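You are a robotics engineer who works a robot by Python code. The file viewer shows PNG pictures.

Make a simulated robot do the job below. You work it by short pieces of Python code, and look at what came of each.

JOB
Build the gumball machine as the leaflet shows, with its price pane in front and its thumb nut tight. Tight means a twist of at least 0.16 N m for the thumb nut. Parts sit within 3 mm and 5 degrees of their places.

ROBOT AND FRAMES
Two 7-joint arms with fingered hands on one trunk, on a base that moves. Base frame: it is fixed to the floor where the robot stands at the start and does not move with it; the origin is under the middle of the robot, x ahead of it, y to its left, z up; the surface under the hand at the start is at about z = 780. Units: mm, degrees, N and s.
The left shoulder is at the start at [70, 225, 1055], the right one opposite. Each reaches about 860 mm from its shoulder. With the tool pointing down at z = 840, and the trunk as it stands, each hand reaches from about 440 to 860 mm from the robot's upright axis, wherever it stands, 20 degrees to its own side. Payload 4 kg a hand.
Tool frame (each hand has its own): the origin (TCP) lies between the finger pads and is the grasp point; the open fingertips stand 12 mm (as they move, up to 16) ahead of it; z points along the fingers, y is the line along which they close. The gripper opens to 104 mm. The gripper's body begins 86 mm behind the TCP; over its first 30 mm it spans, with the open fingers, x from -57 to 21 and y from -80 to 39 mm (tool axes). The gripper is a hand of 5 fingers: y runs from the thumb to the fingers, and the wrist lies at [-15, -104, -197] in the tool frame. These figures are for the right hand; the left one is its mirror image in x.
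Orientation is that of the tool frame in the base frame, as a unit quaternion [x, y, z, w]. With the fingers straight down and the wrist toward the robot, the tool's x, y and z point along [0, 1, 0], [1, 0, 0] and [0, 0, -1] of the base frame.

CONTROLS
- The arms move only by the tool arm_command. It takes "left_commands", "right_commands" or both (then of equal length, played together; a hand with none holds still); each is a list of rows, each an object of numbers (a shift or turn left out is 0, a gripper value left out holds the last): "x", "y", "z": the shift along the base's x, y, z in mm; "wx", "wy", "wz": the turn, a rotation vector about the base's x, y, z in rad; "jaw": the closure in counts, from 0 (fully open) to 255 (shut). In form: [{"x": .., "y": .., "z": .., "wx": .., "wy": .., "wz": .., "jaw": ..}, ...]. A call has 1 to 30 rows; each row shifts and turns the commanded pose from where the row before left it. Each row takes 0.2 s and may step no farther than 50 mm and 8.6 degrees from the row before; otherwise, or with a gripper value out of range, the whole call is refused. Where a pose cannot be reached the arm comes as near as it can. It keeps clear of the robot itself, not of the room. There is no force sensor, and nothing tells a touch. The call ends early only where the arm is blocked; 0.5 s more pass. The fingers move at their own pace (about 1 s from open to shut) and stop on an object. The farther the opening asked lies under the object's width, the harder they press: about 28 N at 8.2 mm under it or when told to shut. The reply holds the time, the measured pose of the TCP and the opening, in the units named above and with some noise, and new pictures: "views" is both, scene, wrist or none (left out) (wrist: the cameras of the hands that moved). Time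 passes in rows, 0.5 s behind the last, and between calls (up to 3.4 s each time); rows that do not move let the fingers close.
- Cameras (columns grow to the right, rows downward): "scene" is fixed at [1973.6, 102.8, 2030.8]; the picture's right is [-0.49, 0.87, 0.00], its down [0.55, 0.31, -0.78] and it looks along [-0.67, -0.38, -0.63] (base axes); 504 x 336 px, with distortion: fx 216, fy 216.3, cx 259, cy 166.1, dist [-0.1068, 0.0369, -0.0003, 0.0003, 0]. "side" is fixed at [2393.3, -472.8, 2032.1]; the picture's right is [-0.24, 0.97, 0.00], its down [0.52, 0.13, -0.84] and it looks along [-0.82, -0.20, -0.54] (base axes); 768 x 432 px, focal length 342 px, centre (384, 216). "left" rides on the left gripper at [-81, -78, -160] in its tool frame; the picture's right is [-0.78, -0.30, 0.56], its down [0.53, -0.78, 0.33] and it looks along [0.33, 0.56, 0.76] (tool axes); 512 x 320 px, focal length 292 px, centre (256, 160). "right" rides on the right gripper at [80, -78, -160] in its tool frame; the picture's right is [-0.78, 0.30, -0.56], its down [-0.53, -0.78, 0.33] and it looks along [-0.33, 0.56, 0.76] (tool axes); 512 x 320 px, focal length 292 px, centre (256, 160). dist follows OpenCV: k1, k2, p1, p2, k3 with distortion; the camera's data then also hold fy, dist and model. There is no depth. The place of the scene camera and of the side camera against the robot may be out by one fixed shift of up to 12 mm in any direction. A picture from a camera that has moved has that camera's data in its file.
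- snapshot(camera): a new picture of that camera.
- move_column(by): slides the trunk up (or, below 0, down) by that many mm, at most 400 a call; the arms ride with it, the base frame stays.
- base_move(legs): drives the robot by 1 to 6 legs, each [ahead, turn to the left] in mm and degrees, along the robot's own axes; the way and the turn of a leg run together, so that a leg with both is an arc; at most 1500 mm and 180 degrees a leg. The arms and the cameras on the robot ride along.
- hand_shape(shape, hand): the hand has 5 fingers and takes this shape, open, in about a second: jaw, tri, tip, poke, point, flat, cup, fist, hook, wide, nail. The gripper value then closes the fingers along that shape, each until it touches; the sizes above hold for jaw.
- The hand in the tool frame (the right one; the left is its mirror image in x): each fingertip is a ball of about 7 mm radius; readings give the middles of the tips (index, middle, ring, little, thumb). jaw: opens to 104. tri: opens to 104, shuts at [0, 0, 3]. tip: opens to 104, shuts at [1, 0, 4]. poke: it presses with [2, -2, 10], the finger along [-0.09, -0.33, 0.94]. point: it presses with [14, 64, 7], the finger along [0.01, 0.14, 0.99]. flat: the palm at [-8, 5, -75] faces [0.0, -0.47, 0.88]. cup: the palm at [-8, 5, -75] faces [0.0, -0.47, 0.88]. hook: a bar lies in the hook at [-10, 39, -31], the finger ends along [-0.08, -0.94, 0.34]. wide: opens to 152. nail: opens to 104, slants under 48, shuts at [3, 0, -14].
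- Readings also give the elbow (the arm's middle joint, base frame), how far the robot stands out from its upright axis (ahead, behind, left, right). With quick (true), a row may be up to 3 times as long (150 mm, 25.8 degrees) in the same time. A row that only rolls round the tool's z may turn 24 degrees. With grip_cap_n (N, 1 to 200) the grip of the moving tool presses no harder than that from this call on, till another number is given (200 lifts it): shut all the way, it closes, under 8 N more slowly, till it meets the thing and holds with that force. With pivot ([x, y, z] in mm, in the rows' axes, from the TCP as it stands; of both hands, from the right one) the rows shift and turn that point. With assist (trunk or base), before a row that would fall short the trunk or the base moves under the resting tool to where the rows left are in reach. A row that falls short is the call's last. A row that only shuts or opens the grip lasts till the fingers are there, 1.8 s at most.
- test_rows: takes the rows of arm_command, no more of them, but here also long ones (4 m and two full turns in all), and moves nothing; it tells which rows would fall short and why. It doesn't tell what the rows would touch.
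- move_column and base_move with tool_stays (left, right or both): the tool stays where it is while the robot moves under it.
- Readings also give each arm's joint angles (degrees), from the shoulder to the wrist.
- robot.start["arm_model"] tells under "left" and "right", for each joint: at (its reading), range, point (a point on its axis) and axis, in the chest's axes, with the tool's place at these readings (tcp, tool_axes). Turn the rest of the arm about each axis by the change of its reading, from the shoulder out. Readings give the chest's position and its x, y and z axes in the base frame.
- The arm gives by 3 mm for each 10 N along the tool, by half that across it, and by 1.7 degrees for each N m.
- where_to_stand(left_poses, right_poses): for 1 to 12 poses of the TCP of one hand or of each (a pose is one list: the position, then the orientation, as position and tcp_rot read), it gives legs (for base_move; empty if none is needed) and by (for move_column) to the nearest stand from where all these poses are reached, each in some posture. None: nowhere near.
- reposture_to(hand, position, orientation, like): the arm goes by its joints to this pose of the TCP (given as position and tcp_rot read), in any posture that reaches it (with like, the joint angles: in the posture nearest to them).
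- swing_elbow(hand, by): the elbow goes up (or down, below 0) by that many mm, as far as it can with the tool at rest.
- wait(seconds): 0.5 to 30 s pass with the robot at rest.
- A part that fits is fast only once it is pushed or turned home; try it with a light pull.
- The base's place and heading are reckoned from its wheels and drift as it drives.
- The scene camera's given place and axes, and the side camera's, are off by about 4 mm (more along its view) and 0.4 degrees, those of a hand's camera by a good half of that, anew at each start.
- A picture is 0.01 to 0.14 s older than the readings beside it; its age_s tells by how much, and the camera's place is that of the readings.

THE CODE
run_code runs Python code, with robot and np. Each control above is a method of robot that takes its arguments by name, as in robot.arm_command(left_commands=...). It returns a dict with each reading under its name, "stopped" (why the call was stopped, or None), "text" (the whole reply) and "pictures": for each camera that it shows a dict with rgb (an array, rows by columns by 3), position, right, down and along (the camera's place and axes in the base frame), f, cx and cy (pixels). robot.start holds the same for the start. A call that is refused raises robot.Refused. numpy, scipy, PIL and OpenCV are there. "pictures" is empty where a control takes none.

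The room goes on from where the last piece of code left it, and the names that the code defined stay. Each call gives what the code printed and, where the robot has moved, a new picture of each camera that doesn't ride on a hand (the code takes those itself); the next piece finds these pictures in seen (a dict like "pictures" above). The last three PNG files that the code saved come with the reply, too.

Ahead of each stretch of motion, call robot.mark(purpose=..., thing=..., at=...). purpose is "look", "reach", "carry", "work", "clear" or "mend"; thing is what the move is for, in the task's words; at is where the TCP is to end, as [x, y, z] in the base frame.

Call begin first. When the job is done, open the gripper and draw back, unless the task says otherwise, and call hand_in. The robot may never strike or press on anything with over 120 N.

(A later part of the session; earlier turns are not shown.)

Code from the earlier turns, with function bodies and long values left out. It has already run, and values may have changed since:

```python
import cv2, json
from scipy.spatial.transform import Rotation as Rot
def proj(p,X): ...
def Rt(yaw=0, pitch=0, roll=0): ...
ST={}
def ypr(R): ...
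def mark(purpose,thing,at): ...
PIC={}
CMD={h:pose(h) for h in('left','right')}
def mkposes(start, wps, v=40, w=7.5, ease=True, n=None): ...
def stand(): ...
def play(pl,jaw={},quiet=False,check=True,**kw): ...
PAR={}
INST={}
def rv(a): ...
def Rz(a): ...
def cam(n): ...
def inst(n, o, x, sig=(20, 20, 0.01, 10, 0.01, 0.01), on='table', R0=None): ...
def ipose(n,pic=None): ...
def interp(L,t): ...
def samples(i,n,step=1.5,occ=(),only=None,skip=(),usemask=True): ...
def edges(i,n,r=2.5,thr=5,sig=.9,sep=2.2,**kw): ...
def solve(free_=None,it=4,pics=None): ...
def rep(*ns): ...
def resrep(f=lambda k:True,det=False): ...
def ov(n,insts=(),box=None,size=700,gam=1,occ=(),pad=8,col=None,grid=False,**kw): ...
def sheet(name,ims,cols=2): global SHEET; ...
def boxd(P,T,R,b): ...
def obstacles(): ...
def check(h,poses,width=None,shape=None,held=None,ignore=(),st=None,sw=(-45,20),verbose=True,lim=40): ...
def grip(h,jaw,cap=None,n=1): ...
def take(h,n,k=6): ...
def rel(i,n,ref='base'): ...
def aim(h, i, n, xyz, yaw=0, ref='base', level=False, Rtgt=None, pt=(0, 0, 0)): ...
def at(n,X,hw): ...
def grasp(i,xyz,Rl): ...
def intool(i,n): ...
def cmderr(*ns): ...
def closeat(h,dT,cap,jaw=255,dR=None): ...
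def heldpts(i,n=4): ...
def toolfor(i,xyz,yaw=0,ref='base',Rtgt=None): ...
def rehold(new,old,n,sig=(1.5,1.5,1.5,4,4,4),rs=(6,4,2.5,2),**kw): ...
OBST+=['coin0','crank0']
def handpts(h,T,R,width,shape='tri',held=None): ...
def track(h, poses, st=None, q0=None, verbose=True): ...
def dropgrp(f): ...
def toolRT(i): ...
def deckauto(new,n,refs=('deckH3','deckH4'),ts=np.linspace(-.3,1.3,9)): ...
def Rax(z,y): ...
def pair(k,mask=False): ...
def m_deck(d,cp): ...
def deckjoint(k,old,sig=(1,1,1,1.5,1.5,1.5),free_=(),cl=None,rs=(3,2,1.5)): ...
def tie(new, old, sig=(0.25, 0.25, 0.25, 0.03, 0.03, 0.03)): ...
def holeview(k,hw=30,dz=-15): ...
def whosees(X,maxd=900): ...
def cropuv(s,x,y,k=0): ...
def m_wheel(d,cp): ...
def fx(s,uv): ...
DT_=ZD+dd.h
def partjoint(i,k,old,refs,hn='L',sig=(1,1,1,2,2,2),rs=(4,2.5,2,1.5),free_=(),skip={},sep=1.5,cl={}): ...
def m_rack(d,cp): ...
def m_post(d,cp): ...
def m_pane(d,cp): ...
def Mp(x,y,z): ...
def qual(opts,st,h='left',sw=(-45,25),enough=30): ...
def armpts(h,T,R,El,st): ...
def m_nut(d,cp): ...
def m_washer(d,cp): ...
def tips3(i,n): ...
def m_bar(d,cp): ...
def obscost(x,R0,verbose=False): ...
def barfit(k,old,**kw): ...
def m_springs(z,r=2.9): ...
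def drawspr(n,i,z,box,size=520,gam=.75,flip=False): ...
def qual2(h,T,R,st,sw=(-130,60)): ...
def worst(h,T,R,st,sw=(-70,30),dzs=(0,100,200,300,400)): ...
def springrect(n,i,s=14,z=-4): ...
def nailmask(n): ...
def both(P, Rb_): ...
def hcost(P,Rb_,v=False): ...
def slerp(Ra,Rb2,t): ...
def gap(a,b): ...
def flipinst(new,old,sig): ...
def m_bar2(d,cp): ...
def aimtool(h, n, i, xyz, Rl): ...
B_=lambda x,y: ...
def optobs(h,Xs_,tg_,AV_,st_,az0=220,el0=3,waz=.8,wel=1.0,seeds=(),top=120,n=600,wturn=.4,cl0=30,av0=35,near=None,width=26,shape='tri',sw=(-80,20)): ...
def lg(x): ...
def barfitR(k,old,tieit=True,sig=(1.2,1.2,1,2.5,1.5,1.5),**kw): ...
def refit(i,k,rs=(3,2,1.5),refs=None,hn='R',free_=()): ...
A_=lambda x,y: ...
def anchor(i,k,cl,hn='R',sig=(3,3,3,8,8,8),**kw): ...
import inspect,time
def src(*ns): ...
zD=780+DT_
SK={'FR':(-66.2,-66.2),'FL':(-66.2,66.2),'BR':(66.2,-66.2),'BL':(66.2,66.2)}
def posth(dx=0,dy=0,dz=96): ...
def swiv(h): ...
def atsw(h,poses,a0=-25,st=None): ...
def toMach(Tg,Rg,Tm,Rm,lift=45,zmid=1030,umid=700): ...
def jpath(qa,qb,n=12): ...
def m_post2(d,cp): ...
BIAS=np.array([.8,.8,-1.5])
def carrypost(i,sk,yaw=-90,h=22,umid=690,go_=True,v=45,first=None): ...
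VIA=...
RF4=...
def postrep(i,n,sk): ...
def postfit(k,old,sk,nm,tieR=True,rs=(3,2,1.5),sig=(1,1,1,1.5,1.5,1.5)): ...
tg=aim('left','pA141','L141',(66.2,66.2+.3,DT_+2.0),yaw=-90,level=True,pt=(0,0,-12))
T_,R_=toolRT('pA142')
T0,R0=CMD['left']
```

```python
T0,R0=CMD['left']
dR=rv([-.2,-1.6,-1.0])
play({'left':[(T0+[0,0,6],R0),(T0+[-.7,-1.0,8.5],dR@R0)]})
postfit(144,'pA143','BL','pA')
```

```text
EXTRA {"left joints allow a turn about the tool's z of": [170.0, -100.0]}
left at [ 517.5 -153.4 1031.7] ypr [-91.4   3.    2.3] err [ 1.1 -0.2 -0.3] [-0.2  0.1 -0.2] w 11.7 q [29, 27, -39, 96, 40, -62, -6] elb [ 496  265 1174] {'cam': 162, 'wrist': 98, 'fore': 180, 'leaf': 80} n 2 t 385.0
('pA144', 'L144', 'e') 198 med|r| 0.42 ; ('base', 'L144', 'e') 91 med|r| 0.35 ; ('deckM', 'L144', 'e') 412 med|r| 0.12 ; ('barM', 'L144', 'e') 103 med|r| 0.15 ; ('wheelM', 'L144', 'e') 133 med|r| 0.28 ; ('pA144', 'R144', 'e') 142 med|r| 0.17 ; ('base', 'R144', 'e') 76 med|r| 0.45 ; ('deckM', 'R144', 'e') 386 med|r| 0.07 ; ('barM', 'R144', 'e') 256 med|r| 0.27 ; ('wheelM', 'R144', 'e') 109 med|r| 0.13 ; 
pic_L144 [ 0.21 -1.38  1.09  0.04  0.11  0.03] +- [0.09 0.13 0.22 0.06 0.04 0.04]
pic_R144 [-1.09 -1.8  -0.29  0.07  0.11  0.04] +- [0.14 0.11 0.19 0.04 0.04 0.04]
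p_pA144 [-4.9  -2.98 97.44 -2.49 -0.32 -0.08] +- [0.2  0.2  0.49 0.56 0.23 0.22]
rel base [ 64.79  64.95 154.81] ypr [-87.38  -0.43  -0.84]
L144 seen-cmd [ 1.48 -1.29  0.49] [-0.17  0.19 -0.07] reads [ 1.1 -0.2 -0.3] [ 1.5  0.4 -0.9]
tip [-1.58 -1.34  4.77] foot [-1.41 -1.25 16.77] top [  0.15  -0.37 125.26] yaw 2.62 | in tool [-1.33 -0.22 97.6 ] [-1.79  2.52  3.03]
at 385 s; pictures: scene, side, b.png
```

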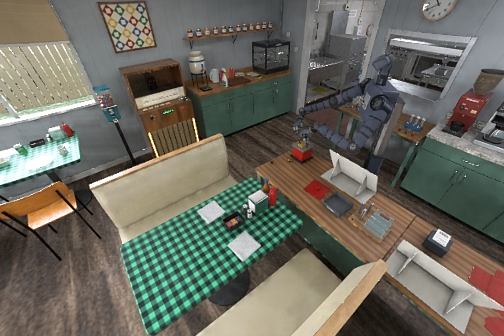

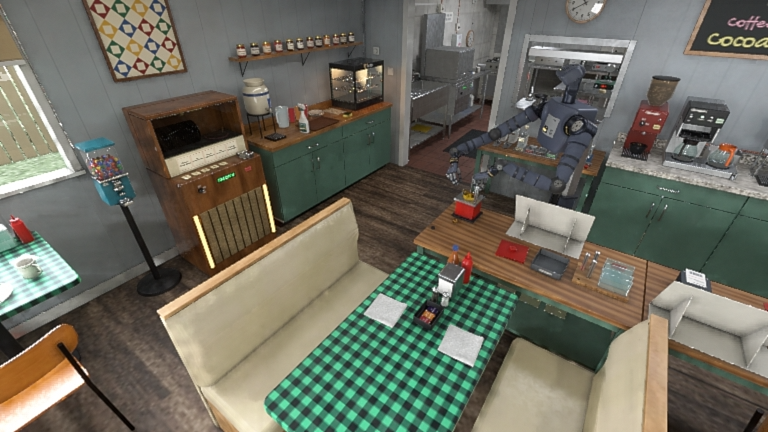

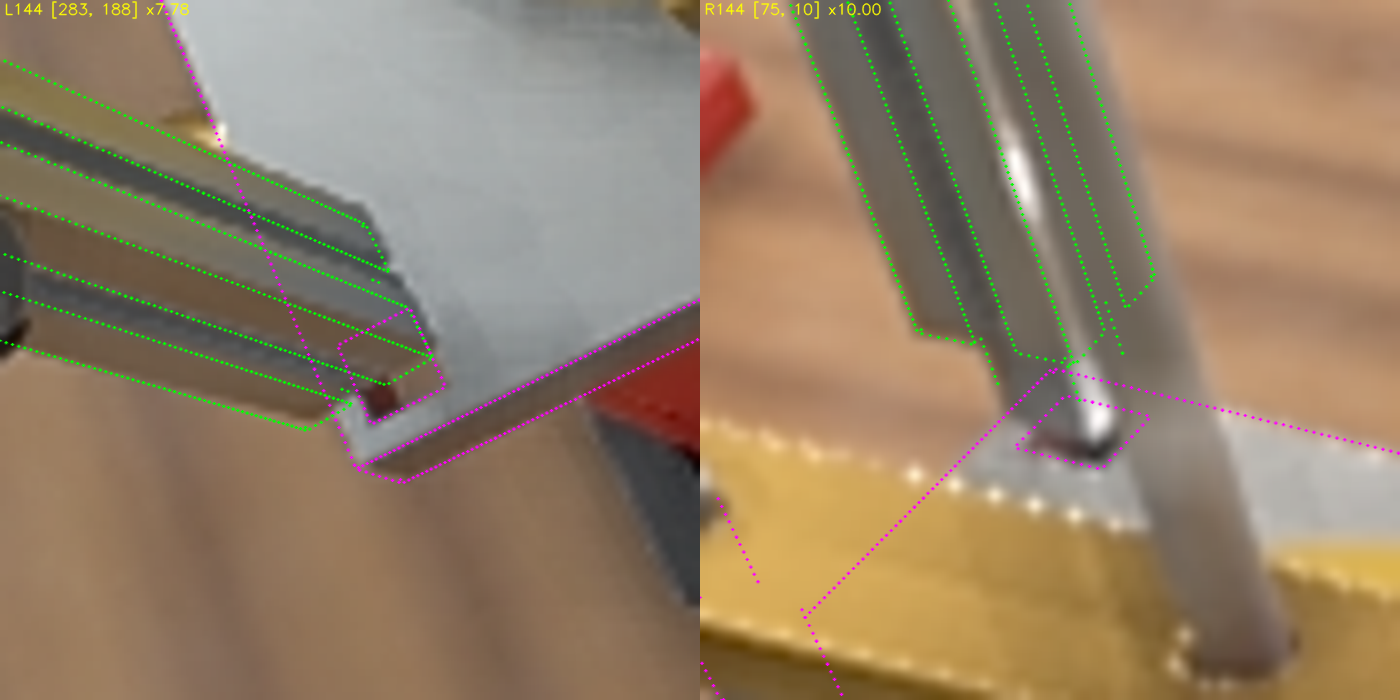

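```python
def gradimg(n):
    p=PIC[n]
    if 'G' not in p:
        im=cv2.GaussianBlur(p['rgb'].astype(np.float32),(0,0),.6);p['G']=(cv2.Sobel(im,cv2.CV_32F,1,0,ksize=3)/8,cv2.Sobel(im,cv2.CV_32F,0,1,ksize=3)/8)
    return p['G']
def escore(i,ns,X6s,pivot,kw={}):
    # edge strength along the model's edges for small rigid changes (shift, rotation about pivot, in the part's frame)
    tot=np.zeros(len(X6s))
    for n in ns:
        S,g=samples(i,n,**kw.get(n[0],{}))
        if not S: continue
        P=np.vstack([interp(g['e'][k],t) for k,t,_,_ in S]);tg=np.vstack([s[3] for s in S]);nr=np.c_[-tg[:,1],tg[:,0]];T,R=ipose(i,n);c=cam(n);gx,gy=gradimg(n)
        for j,x in enumerate(X6s):
            uv=proj(c,((P-pivot)@rv(x[3:]).T+pivot+x[:3])@R.T+T).astype(np.float32);mx,my=uv[:,0][None],uv[:,1][None]
            a=cv2.remap(gx,mx,my,cv2.INTER_LINEAR)[0]*nr[:,:1]+cv2.remap(gy,mx,my,cv2.INTER_LINEAR)[0]*nr[:,1:]
            tot[j]+=np.sqrt(np.minimum(np.linalg.norm(a,axis=1),30)).sum()
    return tot
def coarse(i,ns,pivot,rng6,N=1500,kw={},seed=0,pen=.01):
    rg=np.random.default_rng(seed);pivot=np.array(pivot,float);s=np.array(rng6,float);X=rg.uniform(-1,1,(N,6))*s;X[0]=0
    f=lambda X:escore(i,ns,X,pivot,kw)*(1-pen*((X/np.maximum(s,1e-6))**2).sum(1))
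    sc=f(X);s0=sc[0]
    for k in (.25,.12,.06):
        B=X[np.argsort(-sc)[:12]];X=np.vstack([B,np.repeat(B,40,0)+rg.normal(size=(480,6))*s*k]);sc=f(X)
    x=X[sc.argmax()];T,R=toolRT(i);dR=rv(x[3:]);sg=PAR['p_'+i]['s'].copy();inst(i,INST[i]['o'],[*(T+R@(pivot-dR@pivot+x[:3])),0,0,0],sg,on=INST[i]['on'],R0=R@dR);print('coarse',x.round(2),'gain %.2f'%(sc.max()/s0))
def jointfit(i,k,old,refs,pivot,rng6,hn='L',sig=(1,1,1,1.5,1.5,1.5),skip={},rs=(2,1.5,1.5),sep=1.5,free_=(),ns=None):
    ns=ns or ['L%d'%k,'R%d'%k];T,R=toolRT(old);dropgrp(lambda q:q[0]==i);inst(i,INST[old]['o'],[*T,0,0,0],sig,on='@%s%d'%(hn,k),R0=R);PP=['pic_'+n for n in ns];occ=[i]+list(OBST)
    for r_ in (4,2.5):
        for n in ns:
            for j,kw in refs.items(): edges(j,n,r=r_,occ=[q for q in occ if q!=j],**kw)
        solve(PP,it=2,pics=ns)
    oc=list(dict.fromkeys(list(refs)+[q for q in OBST if q[0] in 'pP' and INST[q]['o']=='post']))
    coarse(i,ns,pivot,rng6,kw={c:dict(occ=oc,skip=skip.get(c,())) for c in 'LR'})
    for r_ in rs:
        for n in ns:
            edges(i,n,r=r_,occ=oc,sep=sep,skip=skip.get(n[0],()))
            for j,kw in refs.items(): edges(j,n,r=2,occ=[q for q in occ if q!=j],**kw)
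        solve(['p_'+i,*PP,*free_],it=2,pics=ns)
    resrep(lambda q:q[1] in ns and q[0] in(i,'deckM'));cmderr(hn+str(k))
def postfit(k,old,sk,nm,new=True,tieR=True,rng6=(1.2,1.2,1.5,2.5,2.5,3)):
    if new:
        prev=sorted([n for n in PIC if n.startswith('R') and n[1:].isdigit() and int(n[1:])<k],key=lambda n:int(n[1:]))[-1];pair(k)
        if tieR: tie('R%d'%k,prev,(.5,.5,.5,.05,.05,.05))
    i='%s%d'%(nm,k);jointfit(i,k,old,RF4,(0,0,93),rng6,skip={'R':('peg',),'L':('peg',)});postrep(i,'L%d'%k,sk)
    X=Mp(*SK[sk],zD+10);sheet('b.png',[ov('L%d'%k,[i,'deckM'],(240,160,360,270),800,gam=.8),ov('R%d'%k,[i,'deckM'],at('R%d'%k,X,38),733,gam=.8)],2);return i
t0=time.time();postfit(144,'pA143','BL','pA',new=False);print(time.time()-t0)
```

```text
coarse [ 0.19 -0.25 -0.19 -1.29 -0.97  2.59] gain 1.39
('deckM', 'L144', 'e') 413 med|r| 0.14 ; ('deckM', 'R144', 'e') 385 med|r| 0.08 ; ('pA144', 'L144', 'e') 287 med|r| 0.28 ; ('pA144', 'R144', 'e') 142 med|r| 0.10 ; 
L144 seen-cmd [ 1.52 -1.34  0.46] [-0.17  0.19 -0.09] reads [ 1.1 -0.2 -0.3] [ 1.5  0.4 -0.9]
tip [-2.95 -2.21  5.46] foot [-2.57 -1.98 17.45] top [  0.84   0.12 125.87] yaw 3.44 | in tool [-0.96 -0.67 96.93] [-2.65  1.89  4.02]
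11.030295848846436
at 385 s; pictures: b.png
```

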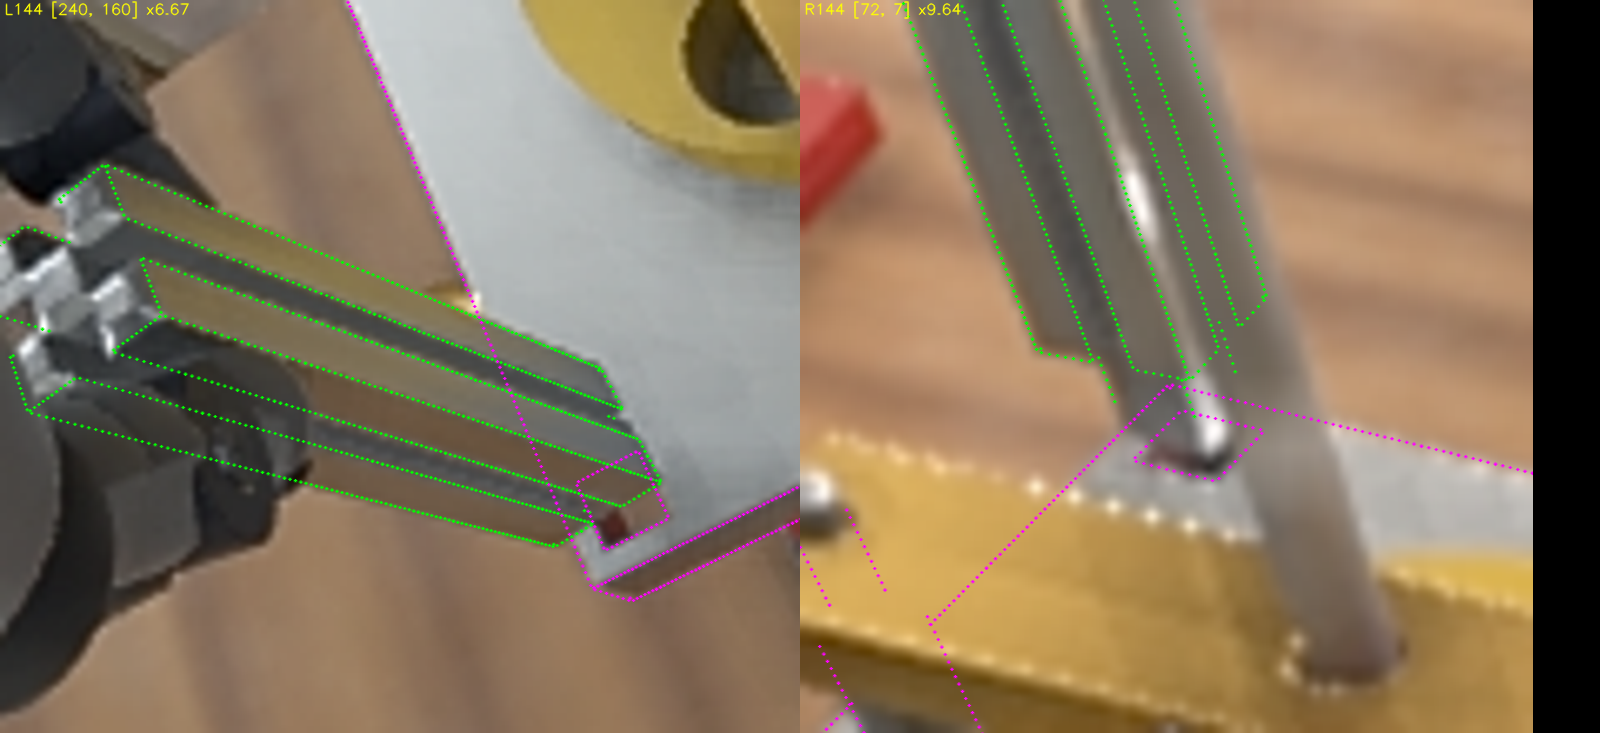

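```python
def postaim(i,n,sk,foot,dx=0,dy=0,yaw=None):
    a=rel(i,n)[1][0];yaw=round(a/90)*90 if yaw is None else yaw
    tg=aim('left',i,n,(SK[sk][0]+dx,SK[sk][1]+dy,DT_+foot),yaw=yaw,level=True);print('step',(tg[0]-CMD['left'][0]).round(2),np.degrees(Rot.from_matrix(tg[1]@CMD['left'][1].T).as_rotvec()).round(2));return tg
tg=postaim('pA144','L144','BL',16.5)
play({'left':[tg]})
postfit(145,'pA144','BL','pA')
```

```text
step [-0.32  0.26 -0.91] [ 0.98 -1.88 -3.42]
EXTRA {"left joints allow a turn about the tool's z of": [170.0, -100.0]}
left at [ 516.1 -151.8 1029.5] ypr [-95.    1.4   4.4] err [-0.1  1.1 -1.6] [ 0.3 -0.2 -0.3] w 11.6 q [30, 27, -40, 96, 41, -63, -9] elb [ 499  264 1180] {'cam': 163, 'wrist': 95, 'fore': 177, 'leaf': 86} n 1 t 385.7
coarse [ 0.25 -0.16 -0.15 -0.26 -0.99  0.6 ] gain 1.28
('deckM', 'L145', 'e') 413 med|r| 0.14 ; ('deckM', 'R145', 'e') 383 med|r| 0.08 ; ('pA145', 'L145', 'e') 275 med|r| 0.28 ; ('pA145', 'R145', 'e') 142 med|r| 0.25 ; 
L145 seen-cmd [ 1.62 -0.56  0.08] [ 0.3  -0.05 -0.23] reads [-0.1  1.1 -1.6] [ 1.4  0.3 -1.2]
tip [-0.13 -0.06  4.06] foot [-0.12  0.04 16.06] top [ -0.02   1.02 124.56] yaw 0.96 | in tool [-0.92 -0.45 96.98] [-3.75  0.9   4.26]
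at 386 s; pictures: scene, side, b.png
```

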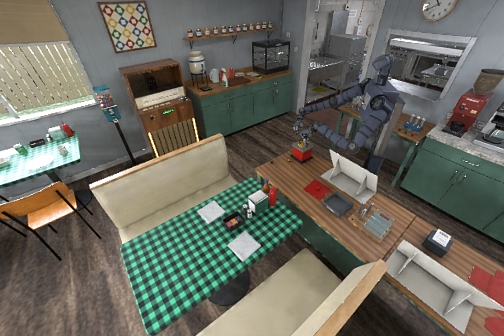

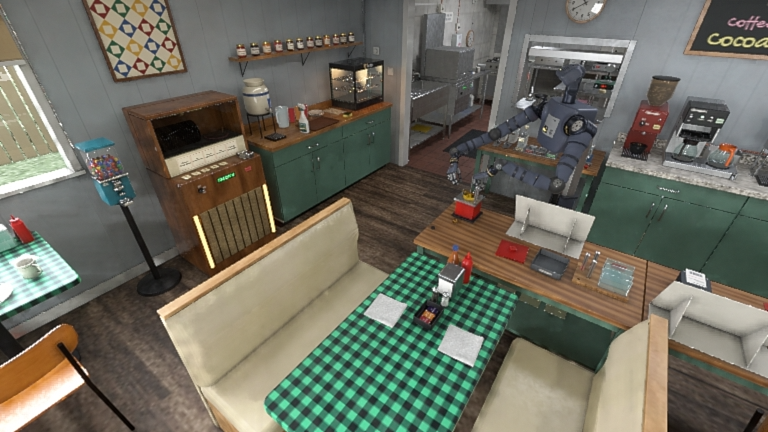

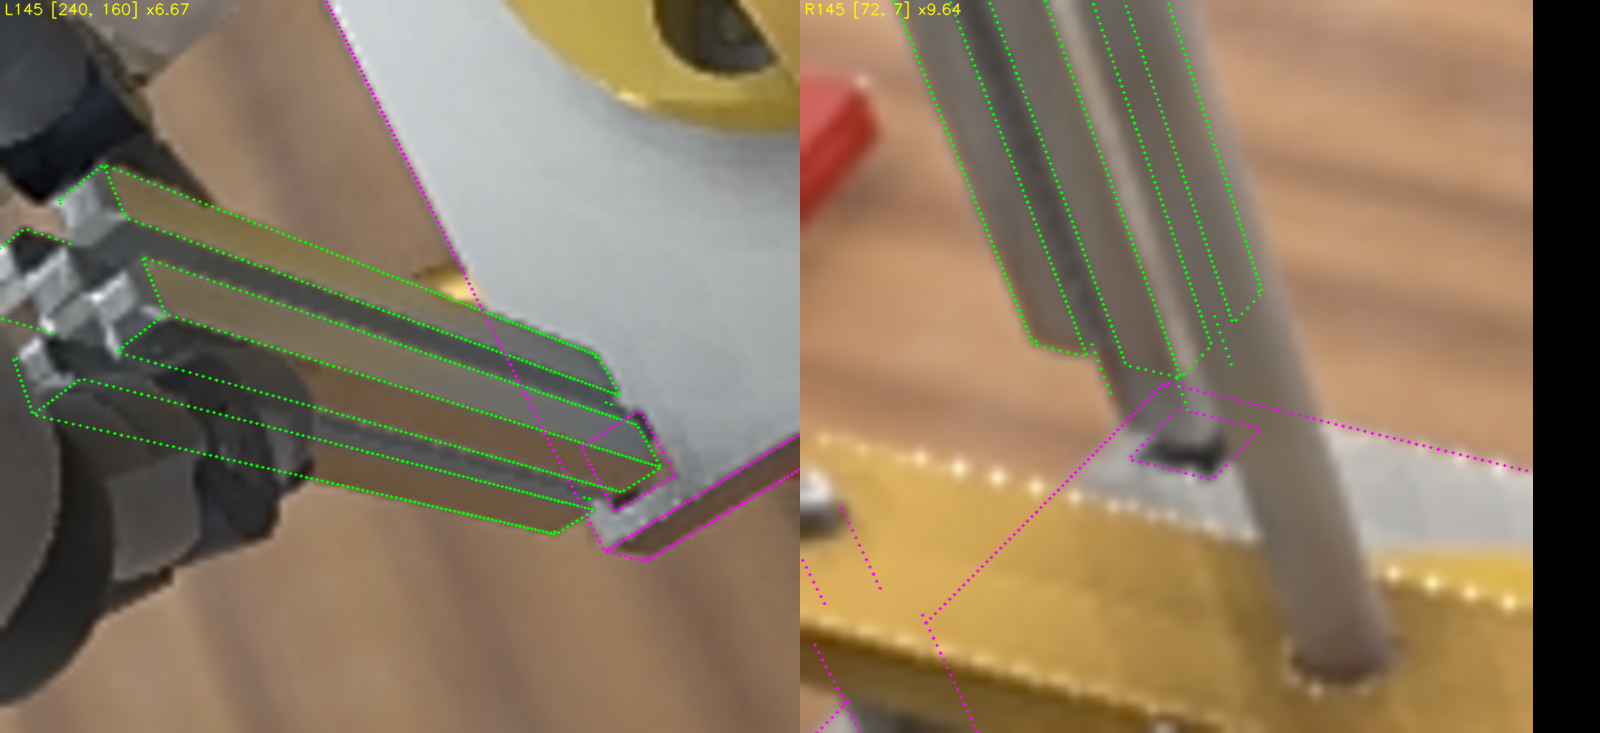

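```python
T0,R0=CMD['left']
play({'left':[(T0+[0,0,-5],R0),(T0+[0,-.3,-8],R0)]})
postfit(146,'pA145','BL','pA')
```

```text
EXTRA {"left joints allow a turn about the tool's z of": [160.0, -100.0]}
left at [ 517.5 -154.4 1025.9] ypr [-94.9   1.8   4.3] err [ 1.4 -1.2  2.8] [-0.1 -0.1 -0.2] w 11.9 q [30, 27, -40, 95, 41, -62, -10] elb [ 497  266 1174] {'cam': 159, 'wrist': 93, 'fore': 174, 'leaf': 79} n 2 t 386.6
coarse [ 0.08  0.67  0.57  0.18  1.34 -2.07] gain 1.42
('deckM', 'L146', 'e') 416 med|r| 0.12 ; ('deckM', 'R146', 'e') 386 med|r| 0.08 ; ('pA146', 'L146', 'e') 296 med|r| 0.25 ; ('pA146', 'R146', 'e') 147 med|r| 0.23 ; 
L146 seen-cmd [ 2.19 -1.33  3.43] [-0.06 -0.02 -0.23] reads [ 1.4 -1.2  2.8] [ 1.5 -0.2  1.9]
tip [1.47 0.52 0.86] foot [ 1.44  0.4  12.86] top [  1.17  -0.64 121.36] yaw -2.34 | in tool [-1.26 -1.15 95.51] [-0.44  2.33  4.12]
at 387 s; pictures: scene, side, b.png
```

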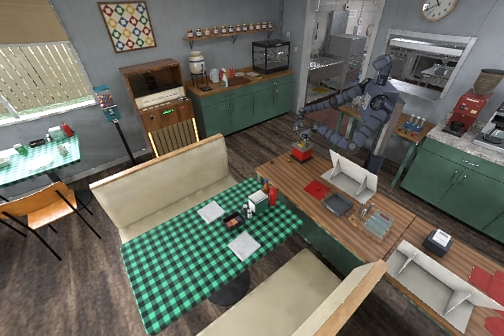

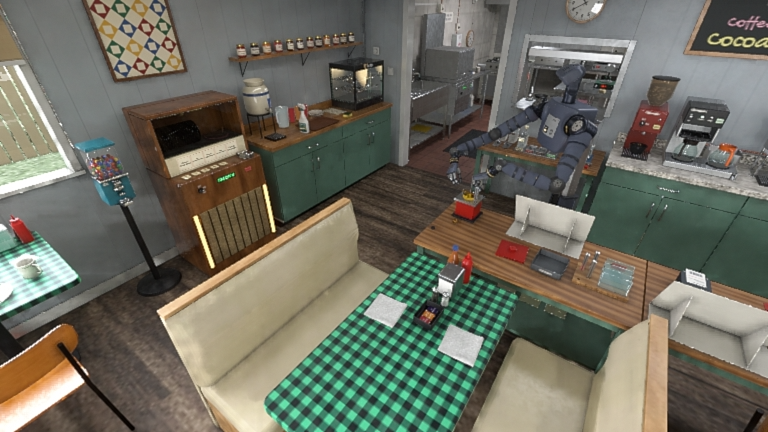

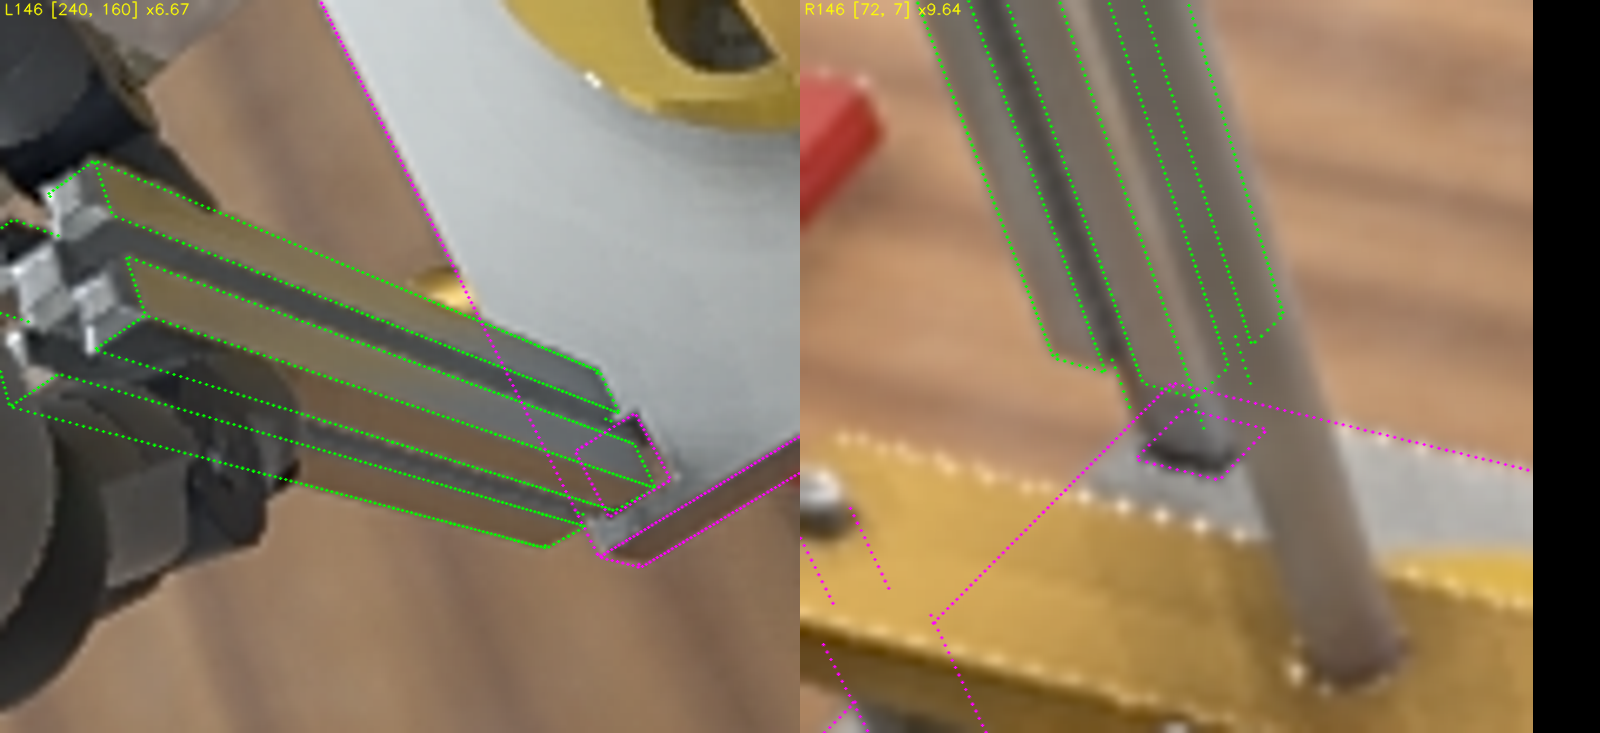

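```python
for k in range(139,147):
    n='L%d'%k;t=np.array(PIC[n]['tips']);i='pA%d'%k
    if i in INST: print(n,t[0],t[4],'diff',(t[0]-t[4]).round(1),intool(i,n)[1].round(1))
print(ST['text'][:1500] if 'text' in ST else list(ST.keys()))
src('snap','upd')
```

```text
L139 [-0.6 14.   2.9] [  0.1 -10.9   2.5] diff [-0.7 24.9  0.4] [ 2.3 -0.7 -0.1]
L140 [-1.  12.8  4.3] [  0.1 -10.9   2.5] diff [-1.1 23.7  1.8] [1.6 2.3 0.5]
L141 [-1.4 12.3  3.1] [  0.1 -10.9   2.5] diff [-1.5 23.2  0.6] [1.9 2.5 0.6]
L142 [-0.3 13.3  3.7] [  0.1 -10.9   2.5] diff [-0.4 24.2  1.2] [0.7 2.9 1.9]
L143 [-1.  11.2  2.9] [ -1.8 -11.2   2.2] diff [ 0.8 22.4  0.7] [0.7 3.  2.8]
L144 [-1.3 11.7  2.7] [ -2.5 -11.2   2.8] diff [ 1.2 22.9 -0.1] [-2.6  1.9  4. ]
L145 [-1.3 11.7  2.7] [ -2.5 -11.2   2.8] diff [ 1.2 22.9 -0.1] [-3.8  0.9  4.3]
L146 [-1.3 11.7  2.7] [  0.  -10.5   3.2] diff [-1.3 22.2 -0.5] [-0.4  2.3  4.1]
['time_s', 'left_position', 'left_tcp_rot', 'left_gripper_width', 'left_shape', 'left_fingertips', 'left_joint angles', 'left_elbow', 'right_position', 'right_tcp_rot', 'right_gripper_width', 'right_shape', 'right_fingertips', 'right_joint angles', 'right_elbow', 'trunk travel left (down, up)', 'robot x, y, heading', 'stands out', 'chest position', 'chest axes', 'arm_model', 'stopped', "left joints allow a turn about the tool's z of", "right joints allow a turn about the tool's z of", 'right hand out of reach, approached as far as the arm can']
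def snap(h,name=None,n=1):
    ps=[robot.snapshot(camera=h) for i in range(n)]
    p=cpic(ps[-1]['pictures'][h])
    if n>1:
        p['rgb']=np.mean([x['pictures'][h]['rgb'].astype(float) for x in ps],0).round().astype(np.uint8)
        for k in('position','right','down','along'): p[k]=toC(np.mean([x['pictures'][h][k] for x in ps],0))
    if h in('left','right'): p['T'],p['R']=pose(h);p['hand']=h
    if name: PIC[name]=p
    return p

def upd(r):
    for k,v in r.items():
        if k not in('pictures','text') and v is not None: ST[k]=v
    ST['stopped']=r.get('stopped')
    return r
at 387 s; pictures: none, as the robot has not moved
```

```python
T0,R0=CMD['left'];R1=Rz(1.5)@R0
play({'left':[(T0+[-.7,0,2.5],R0),(T0+[-1.5,0,3.6],R1),(T0+[-2.3,0,4.0],R1),(T0+[-2.3,0,2.5],R1),(T0+[-2,0,-.5],R1)]})
postfit(147,'pA146','BL','pA')
```

```text
EXTRA {"left joints allow a turn about the tool's z of": [170.0, -100.0]}
left at [ 514.6 -152.7 1023.3] ypr [-93.4   1.6   4.4] err [0.4 0.5 0.7] [ 0.1 -0.2 -0.2] w 12.0 q [29, 27, -40, 96, 39, -62, -7] elb [ 494  264 1176] {'cam': 158, 'wrist': 91, 'fore': 172, 'leaf': 82} n 5 t 388.2
coarse [-0.98  0.09 -0.34  0.36 -0.92  1.34] gain 1.06
('deckM', 'L147', 'e') 410 med|r| 0.14 ; ('deckM', 'R147', 'e') 384 med|r| 0.08 ; ('pA147', 'L147', 'e') 279 med|r| 0.27 ; ('pA147', 'R147', 'e') 161 med|r| 0.23 ; 
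L147 seen-cmd [ 1.62 -0.62  1.08] [ 0.11 -0.01 -0.18] reads [0.4 0.5 0.7] [0.6 0.9 0.2]
tip [-0.42  0.57 -1.98] foot [-0.54  0.69 10.02] top [ -1.65   1.75 118.51] yaw 0.96 | in tool [ 0.21 -0.98 95.52] [-2.19  1.06  3.61]
at 388 s; pictures: scene, side, b.png
```

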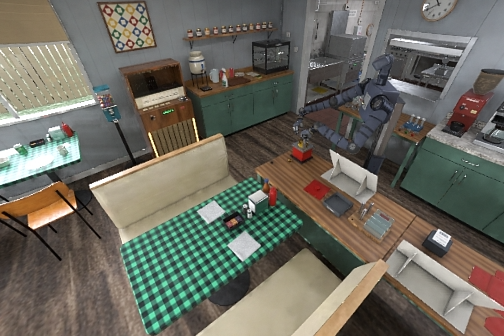

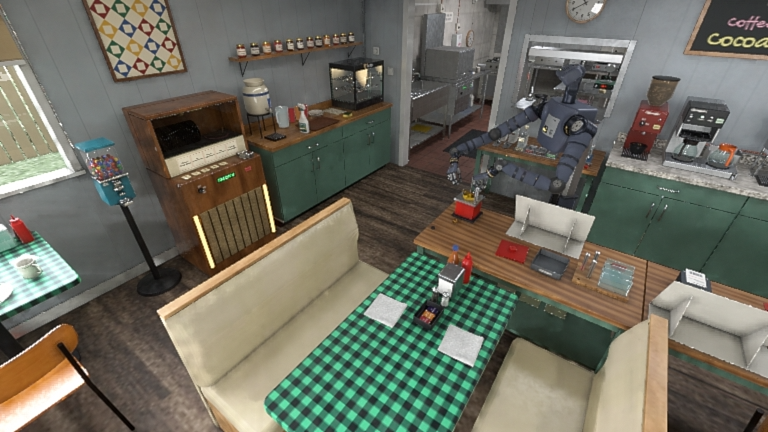

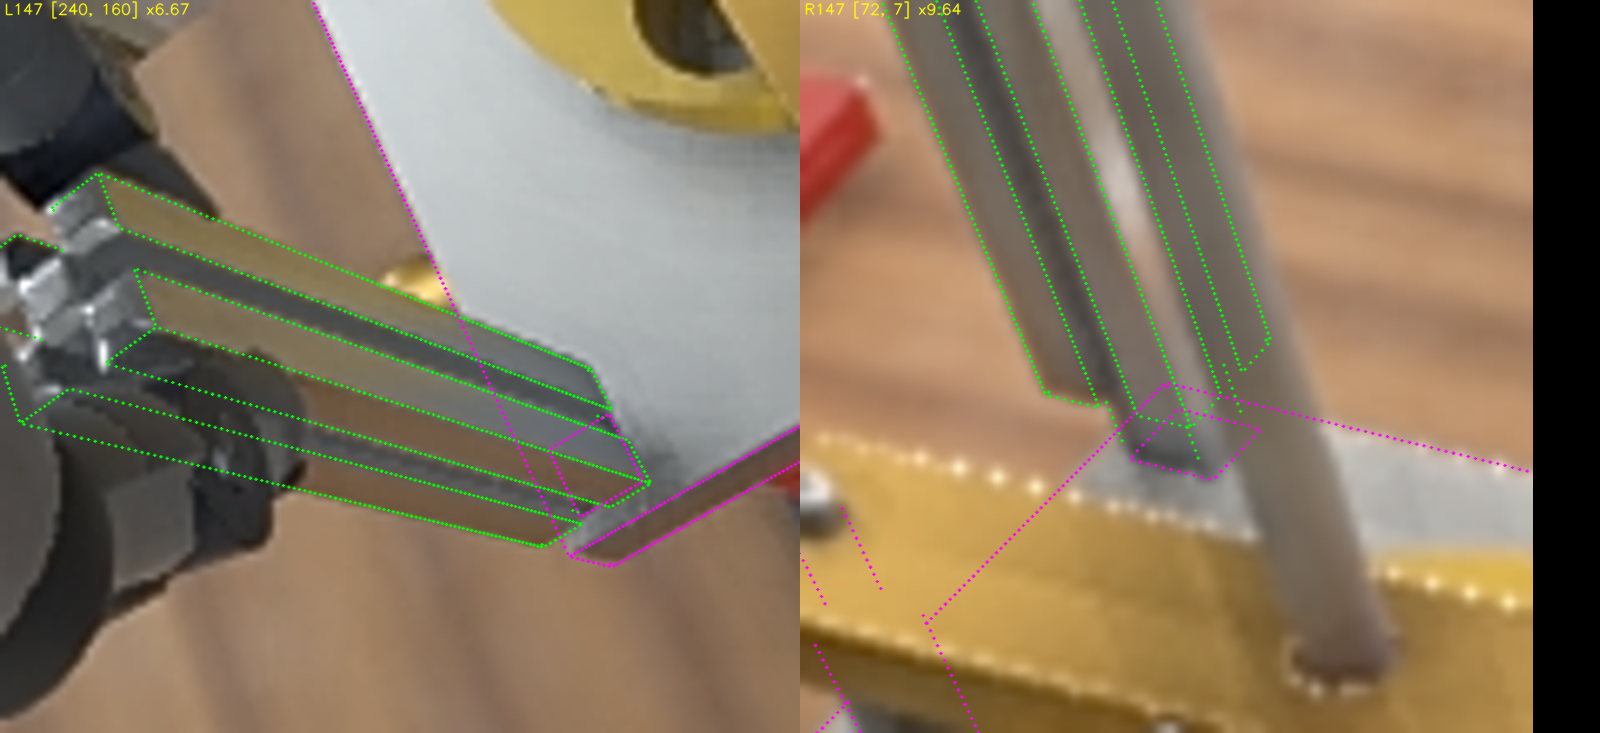

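```python
T0,R0=CMD['left']
play({'left':[(T0+[1,-1.2,-3],R0),(T0+[1,-1.4,-7.5],R0),(T0+[1,-1.4,-11.5],R0)]})
postfit(148,'pA147','BL','pA')
```

```text
EXTRA {"left joints allow a turn about the tool's z of": [160.0, -90.0]}
left at [ 515.  -154.5 1013.2] ypr [-93.4   1.6   4.4] err [-0.2  0.1  2.1] [ 0.1 -0.2 -0.2] w 13.0 q [29, 26, -41, 94, 39, -61, -8] elb [ 494  263 1173] {'cam': 151, 'wrist': 86, 'fore': 165, 'leaf': 78} n 3 t 389.1
coarse [-0.02 -0.11  0.37 -0.22  0.36  0.2 ] gain 1.03
('deckM', 'L148', 'e') 412 med|r| 0.12 ; ('deckM', 'R148', 'e') 377 med|r| 0.08 ; ('pA148', 'L148', 'e') 284 med|r| 0.28 ; ('pA148', 'R148', 'e') 182 med|r| 0.23 ; 
L148 seen-cmd [ 1.44 -0.02  2.28] [ 0.15  0.04 -0.16] reads [-0.2  0.1  2.1] [0.7 0.2 1.8]
tip [ -0.42   0.54 -11.59] foot [-0.45  0.59  0.41] top [ -0.76   1.   108.91] yaw 0.89 | in tool [ 0.3  -0.91 94.83] [-2.1   1.36  3.99]
at 389 s; pictures: scene, side, b.png
```

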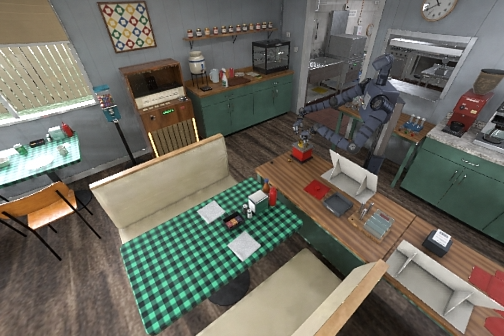

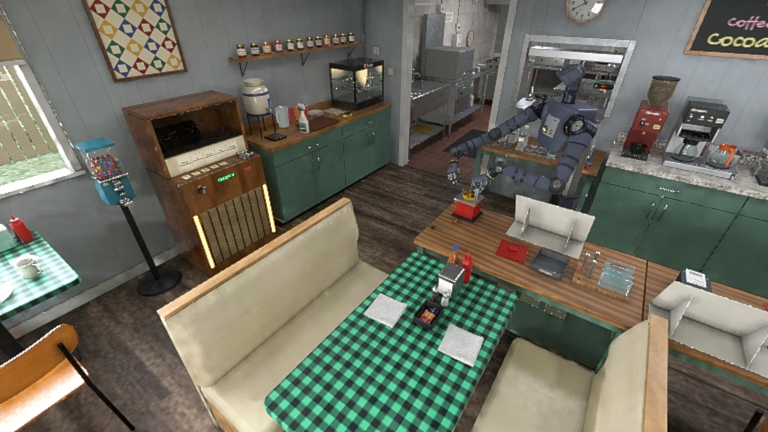

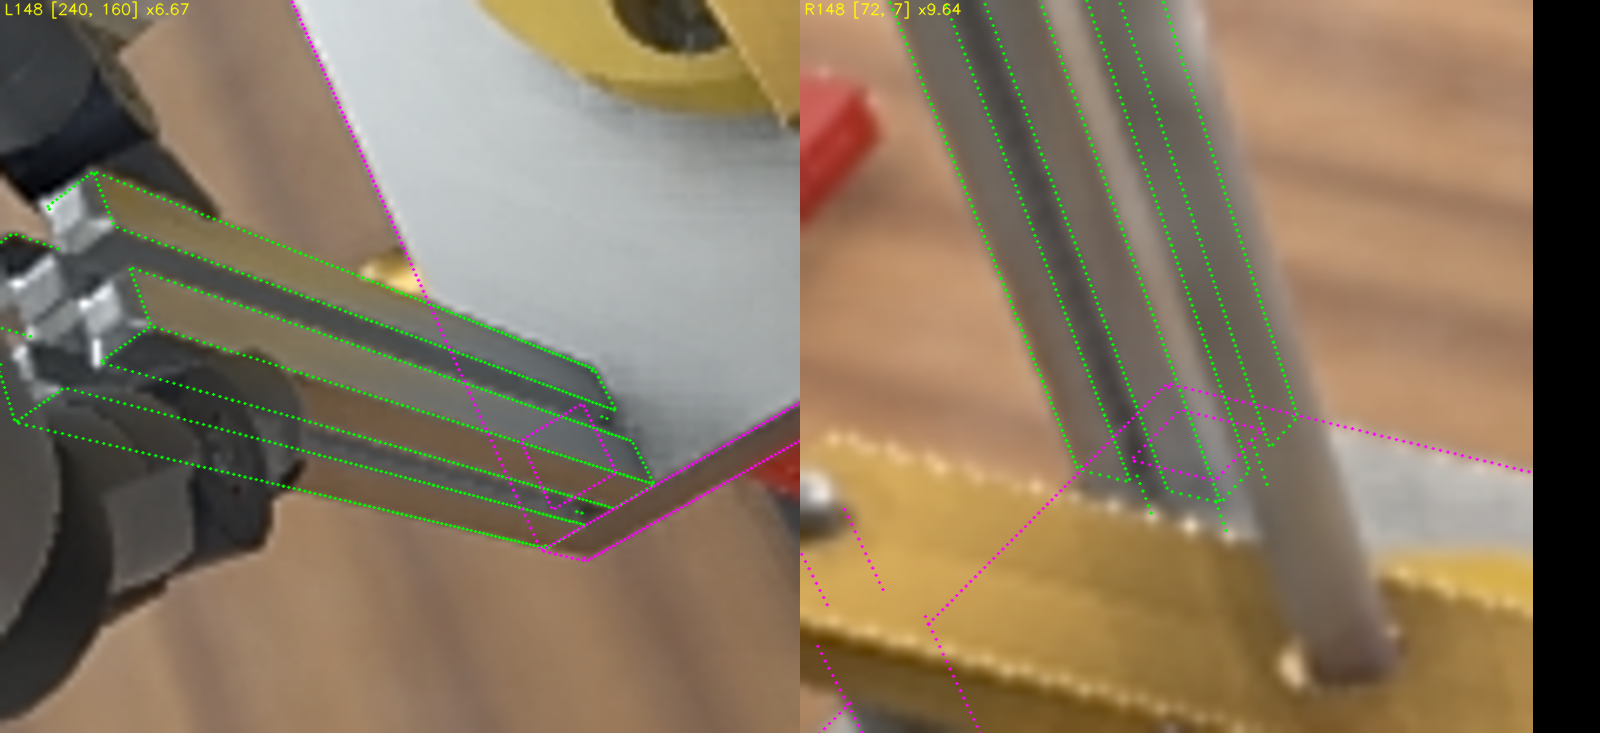

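```python
inst('PBL','post',[66.2-.2,66.2+.3,DT_,0,0,0],(.4,.4,.3,1.5,.7,.7),on='base');OBST.append('PBL')
def pathinfo(h,P):
    o=track(h,P,verbose=False);L=obstacles()['leaf'][0];print('end q',o[-1][0].round(),'min margin',round(min(x[1] for x in o)),'max q2',round(max(x[0][1] for x in o)),'elb',o[-1][2].round(),'leaf',min(int((boxd(armpts(h,*p,x[2],stand())[:,:3],*L)-50).min()) for x,p in zip(o,P)),'n',len(P));return o
def rackfit(n,posts):
    for r_ in (4,3,2,1.5):
        for i in posts: edges(i,n,r=r_,skip=('peg','b'),sep=1.5,occ=posts)
        edges('rack',n,r=r_,occ=posts);solve(['pic_'+n],pics=[n],it=2)
    resrep(lambda k:k[1]==n);cmderr(n)
def topost(i,yaw,first,off=(-1.5,-.3,0)):
    Tg,Rg=grasp(i,np.array([0,0,96.])+BIAS,Rt(yaw,0));Tg=Tg+off;T0,R0=CMD['left']
    wps=first(T0,R0)+[(np.array([690,150,1020.]),slerp(R0,Rg,.45)),(np.array([(690+Tg[0])/2,410,975.]),slerp(R0,Rg,.9)),(Tg+[0,-10,45],Rg),(Tg+[0,0,20],Rg)]
    P=mkposes(CMD['left'],wps,v=45,w=7)+[(Tg+[0,0,9],Rg),(Tg+[0,0,2.5],Rg),(Tg,Rg)];P=[(T0+[0,0,8],R0)]+mkposes((T0+[0,0,8],R0),wps,v=45,w=7)+P[-3:]
    check('left',P,width=42,shape='tip',sw=(-50,5),lim=35);pathinfo('left',P);return P
P=topost('postFL',0,lambda T0,R0:[(T0+[3,5,32],R0),(T0+[70,90,40],Rz(12)@R0)])
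```

```text
check 24 {'hand-PBL': (11, 1, 16), 'hand-postNR': (21, 23, 12), 'hand-postFL': (9, 23, 24), 'arm-leaf': (24, 23, ''), 'hand-postNL': (33, 23, 12), 'hand-pane2': (32, 23, 20)}
end q [-46.  31.  43.  77.  58. -28.  -2.] min margin 15 max q2 55 elb [ 297.  554. 1229.] leaf 56 n 24
at 389 s; pictures: none, as the robot has not moved
```

```python
mark('clear','post',CMD['left'][0]+[0,0,32]);grip('left',152)
mark('reach','post',P[-1][0]);play({'left':P});print('swivel',swiv('left'))
pair(149);tie('R149','R148')
rackfit('L149',['postFL','postNL','postNR']);print(intool('postFL','L149'));tips3('postFL','L149')
def machfit(n,free_=(),extra={}):
    refs={**RF4,**extra}
    for r_ in (3,2,1.5):
        for j,kw in refs.items(): edges(j,n,r=r_,occ=[q for q in OBST if q!=j],**kw)
        solve(['pic_'+n,*free_],pics=[n],it=2)
machfit('R149',('p_PBL',),{'PBL':dict(skip=('peg',),sep=1.5)});rep('p_PBL')
sheet('a.png',[ov('L149',['postFL','rack'],(215,150,365,280),800,gam=.8),ov('R149',['PBL'],(0,0,260,220),800,gam=.8)],2)
```

```text
left w 43.1 [[0.0, 28.0, 4.1], [8.3, -3.8, -47.8], [24.7, -7.5, -55.6], [37.2, -8.8, -62.8], [0.2, -29.0, 3.3]] t 390.7 None {}
EXTRA {"left joints allow a turn about the tool's z of": [0.0, -170.0]}
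left at [678.8 557.2 892.9] ypr [-0.3  0.3 -0.4] err [ 0.2 -1.2 -0.3] [-0.2 -0.2 -0.2] w 43.3 q [-48, 33, 41, 77, 58, -26, 1] elb [ 303  559 1239] {'cam': 676, 'wrist': 754, 'fore': 732, 'leaf': 66} n 24 t 396.0
swivel -8
('postFL', 'L149', 'e') 290 med|r| 0.35 ; ('postNR', 'L149', 'e') 263 med|r| 0.28 ; ('rack', 'L149', 'e') 72 med|r| 0.31 ; 
L149 seen-cmd [ 1.28 -1.67 -1.12] [-0.15 -0.19 -0.44] reads [ 0.2 -1.2 -0.3] [ 1.  -0.4  0.2]
(array([ 0.58, -1.17, 93.38]), array([-0.44,  0.19, -0.15]))
tips in part [[28.6, -1.4, 89.4], [-3.3, 7.3, 141.1], [-28.4, -0.8, 90.0]]
p_PBL [ 65.76  66.73 138.04   0.95  -0.05  -0.1 ] +- [0.31 0.3  0.3  0.75 0.49 0.54]
at 396 s; pictures: scene, side, a.png
```

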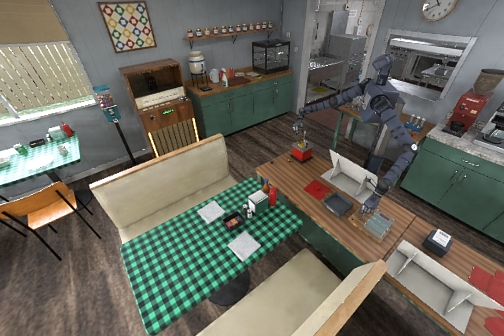

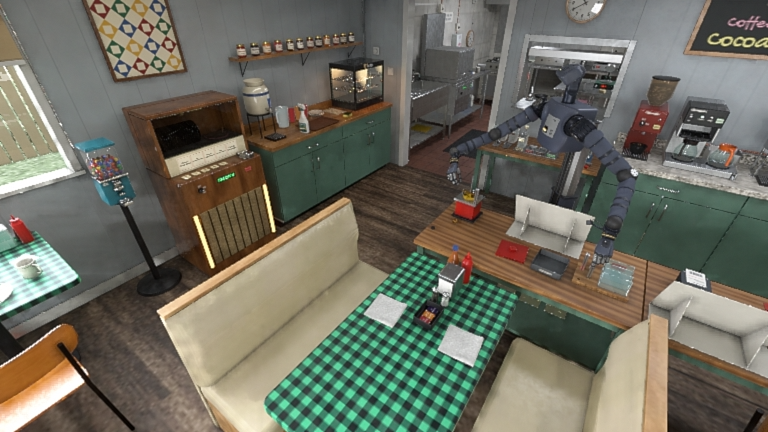

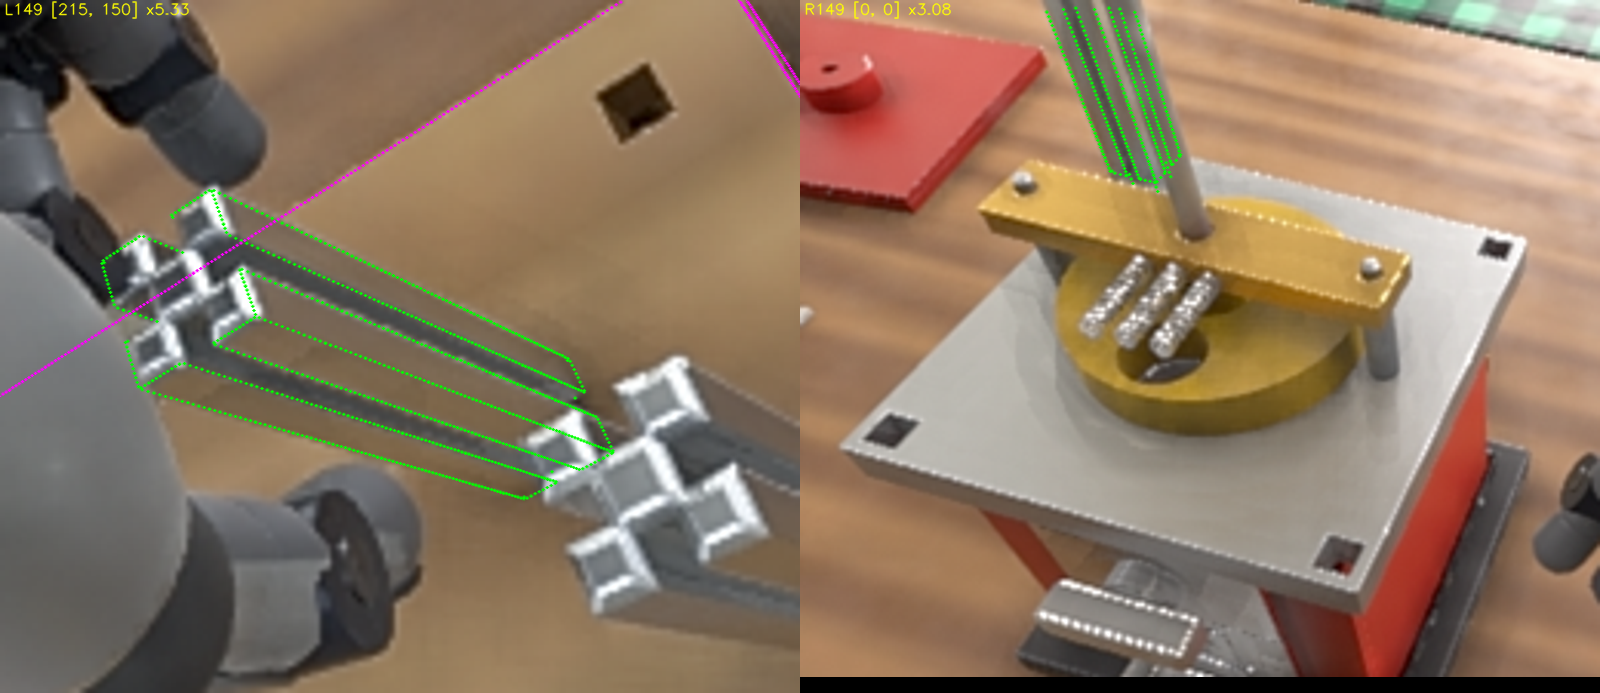

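```python
closeat('left',np.array([0,1.6,1.5]),15)
take('left','L150');rackfit('L150',['postNL','postNR'])
rehold('pB150','postFL','L150',sig=(1,1,.5,2,1,1),rs=(3,2,1.5),skip=('peg','b'),sep=1.5,occ=['postNR']);tips3('pB150','L150')
OBST.remove('postFL')
def nominal(new,z=96.5):
    Rl=Rt(0,2.3,0);Ri=Rl.T;inst(new,'post',[*(-Ri@np.array([-1.2,-.8,z])),0,0,0],(1,1,1,3,3,3),on='tool',R0=Ri)
nominal('pB0',intool('pB150','L150')[0][2]+1.2)
def carrypost(i,sk,yaw=-90,h=24,umid=690,v=45,first=None,lift=(4,11,21,33,46),via=None):
    x,y=SK[sk];Tm,Rm=toolfor(i,(x,y,DT_+h),yaw);Tm=Tm+[-.5,1.5,0];T0,R0=CMD['left'];L=[(T0+[0,0,z],R0) for z in lift]
    wps=first or [(np.array([(T0[0]+umid)/2+10,400,1005]),slerp(R0,Rm,.15))]
    wps=wps+[(np.array([umid,150,1045.]),slerp(R0,Rm,.55))]+(via or VIA[sk])(Tm,R0,Rm)+[(Tm,Rm)]
    P=L+mkposes(L[-1],wps,v=v,w=7);check('left',P[3:],shape='tip',held=heldpts(i),sw=(-55,5),lim=35);pathinfo('left',P)
    RH=handpts('right',*CMD['right'],40);print('to right hand',round(min(gap(RH,handpts('left',*p,18,'tip',heldpts(i))) for p in P[-5:])));return P
P=carrypost('pB0','BR')
sheet('a.png',[ov('L150',['pB150','rack'],(215,150,365,280),800,gam=.8)],2)
```

```text
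left w 17.1 [[-1.4, 9.5, 3.0], [8.0, -3.8, -49.2], [25.1, -7.0, -57.1], [35.5, -7.9, -63.0], [-1.0, -13.7, 2.3]] t 398.0 None
('postNR', 'L150', 'e') 257 med|r| 0.34 ; ('rack', 'L150', 'e') 80 med|r| 0.16 ; 
L150 seen-cmd [ 0.58 -0.76 -1.24] [-0.09 -0.19 -0.22] reads [-0.1 -0.  -0.6] [-0.3 -0.2  0.1]
('pB150', 'L150', 'e') 147 med|r| 0.77 ; 
TCP in part (array([ 0.87,  1.59, 94.79]), array([-5.48, -0.17, -0.53])) rel (array([200.26, 785.03,  18.49]), array([ 7.33, -0.49,  0.2 ]))
tips in part [[10.2, -0.7, 91.8], [-2.0, 10.4, 143.9], [-12.9, 1.9, 92.5]]
check 24 {'hand-postNR': (35, 0, 11), 'held-rack': (21, 0, ''), 'held-postNR': (27, 2, ''), 'held-deckM': (12, 23, ''), 'held-wheelM': (20, 23, ''), 'held-bodyM': (25, 23, '')}
end q [ 44.   7. -39.  65.  40. -60. -14.] min margin 15 max q2 53 elb [ 466.  129. 1203.] leaf 63 n 27
to right hand 120
at 398 s; pictures: scene, side, a.png
```

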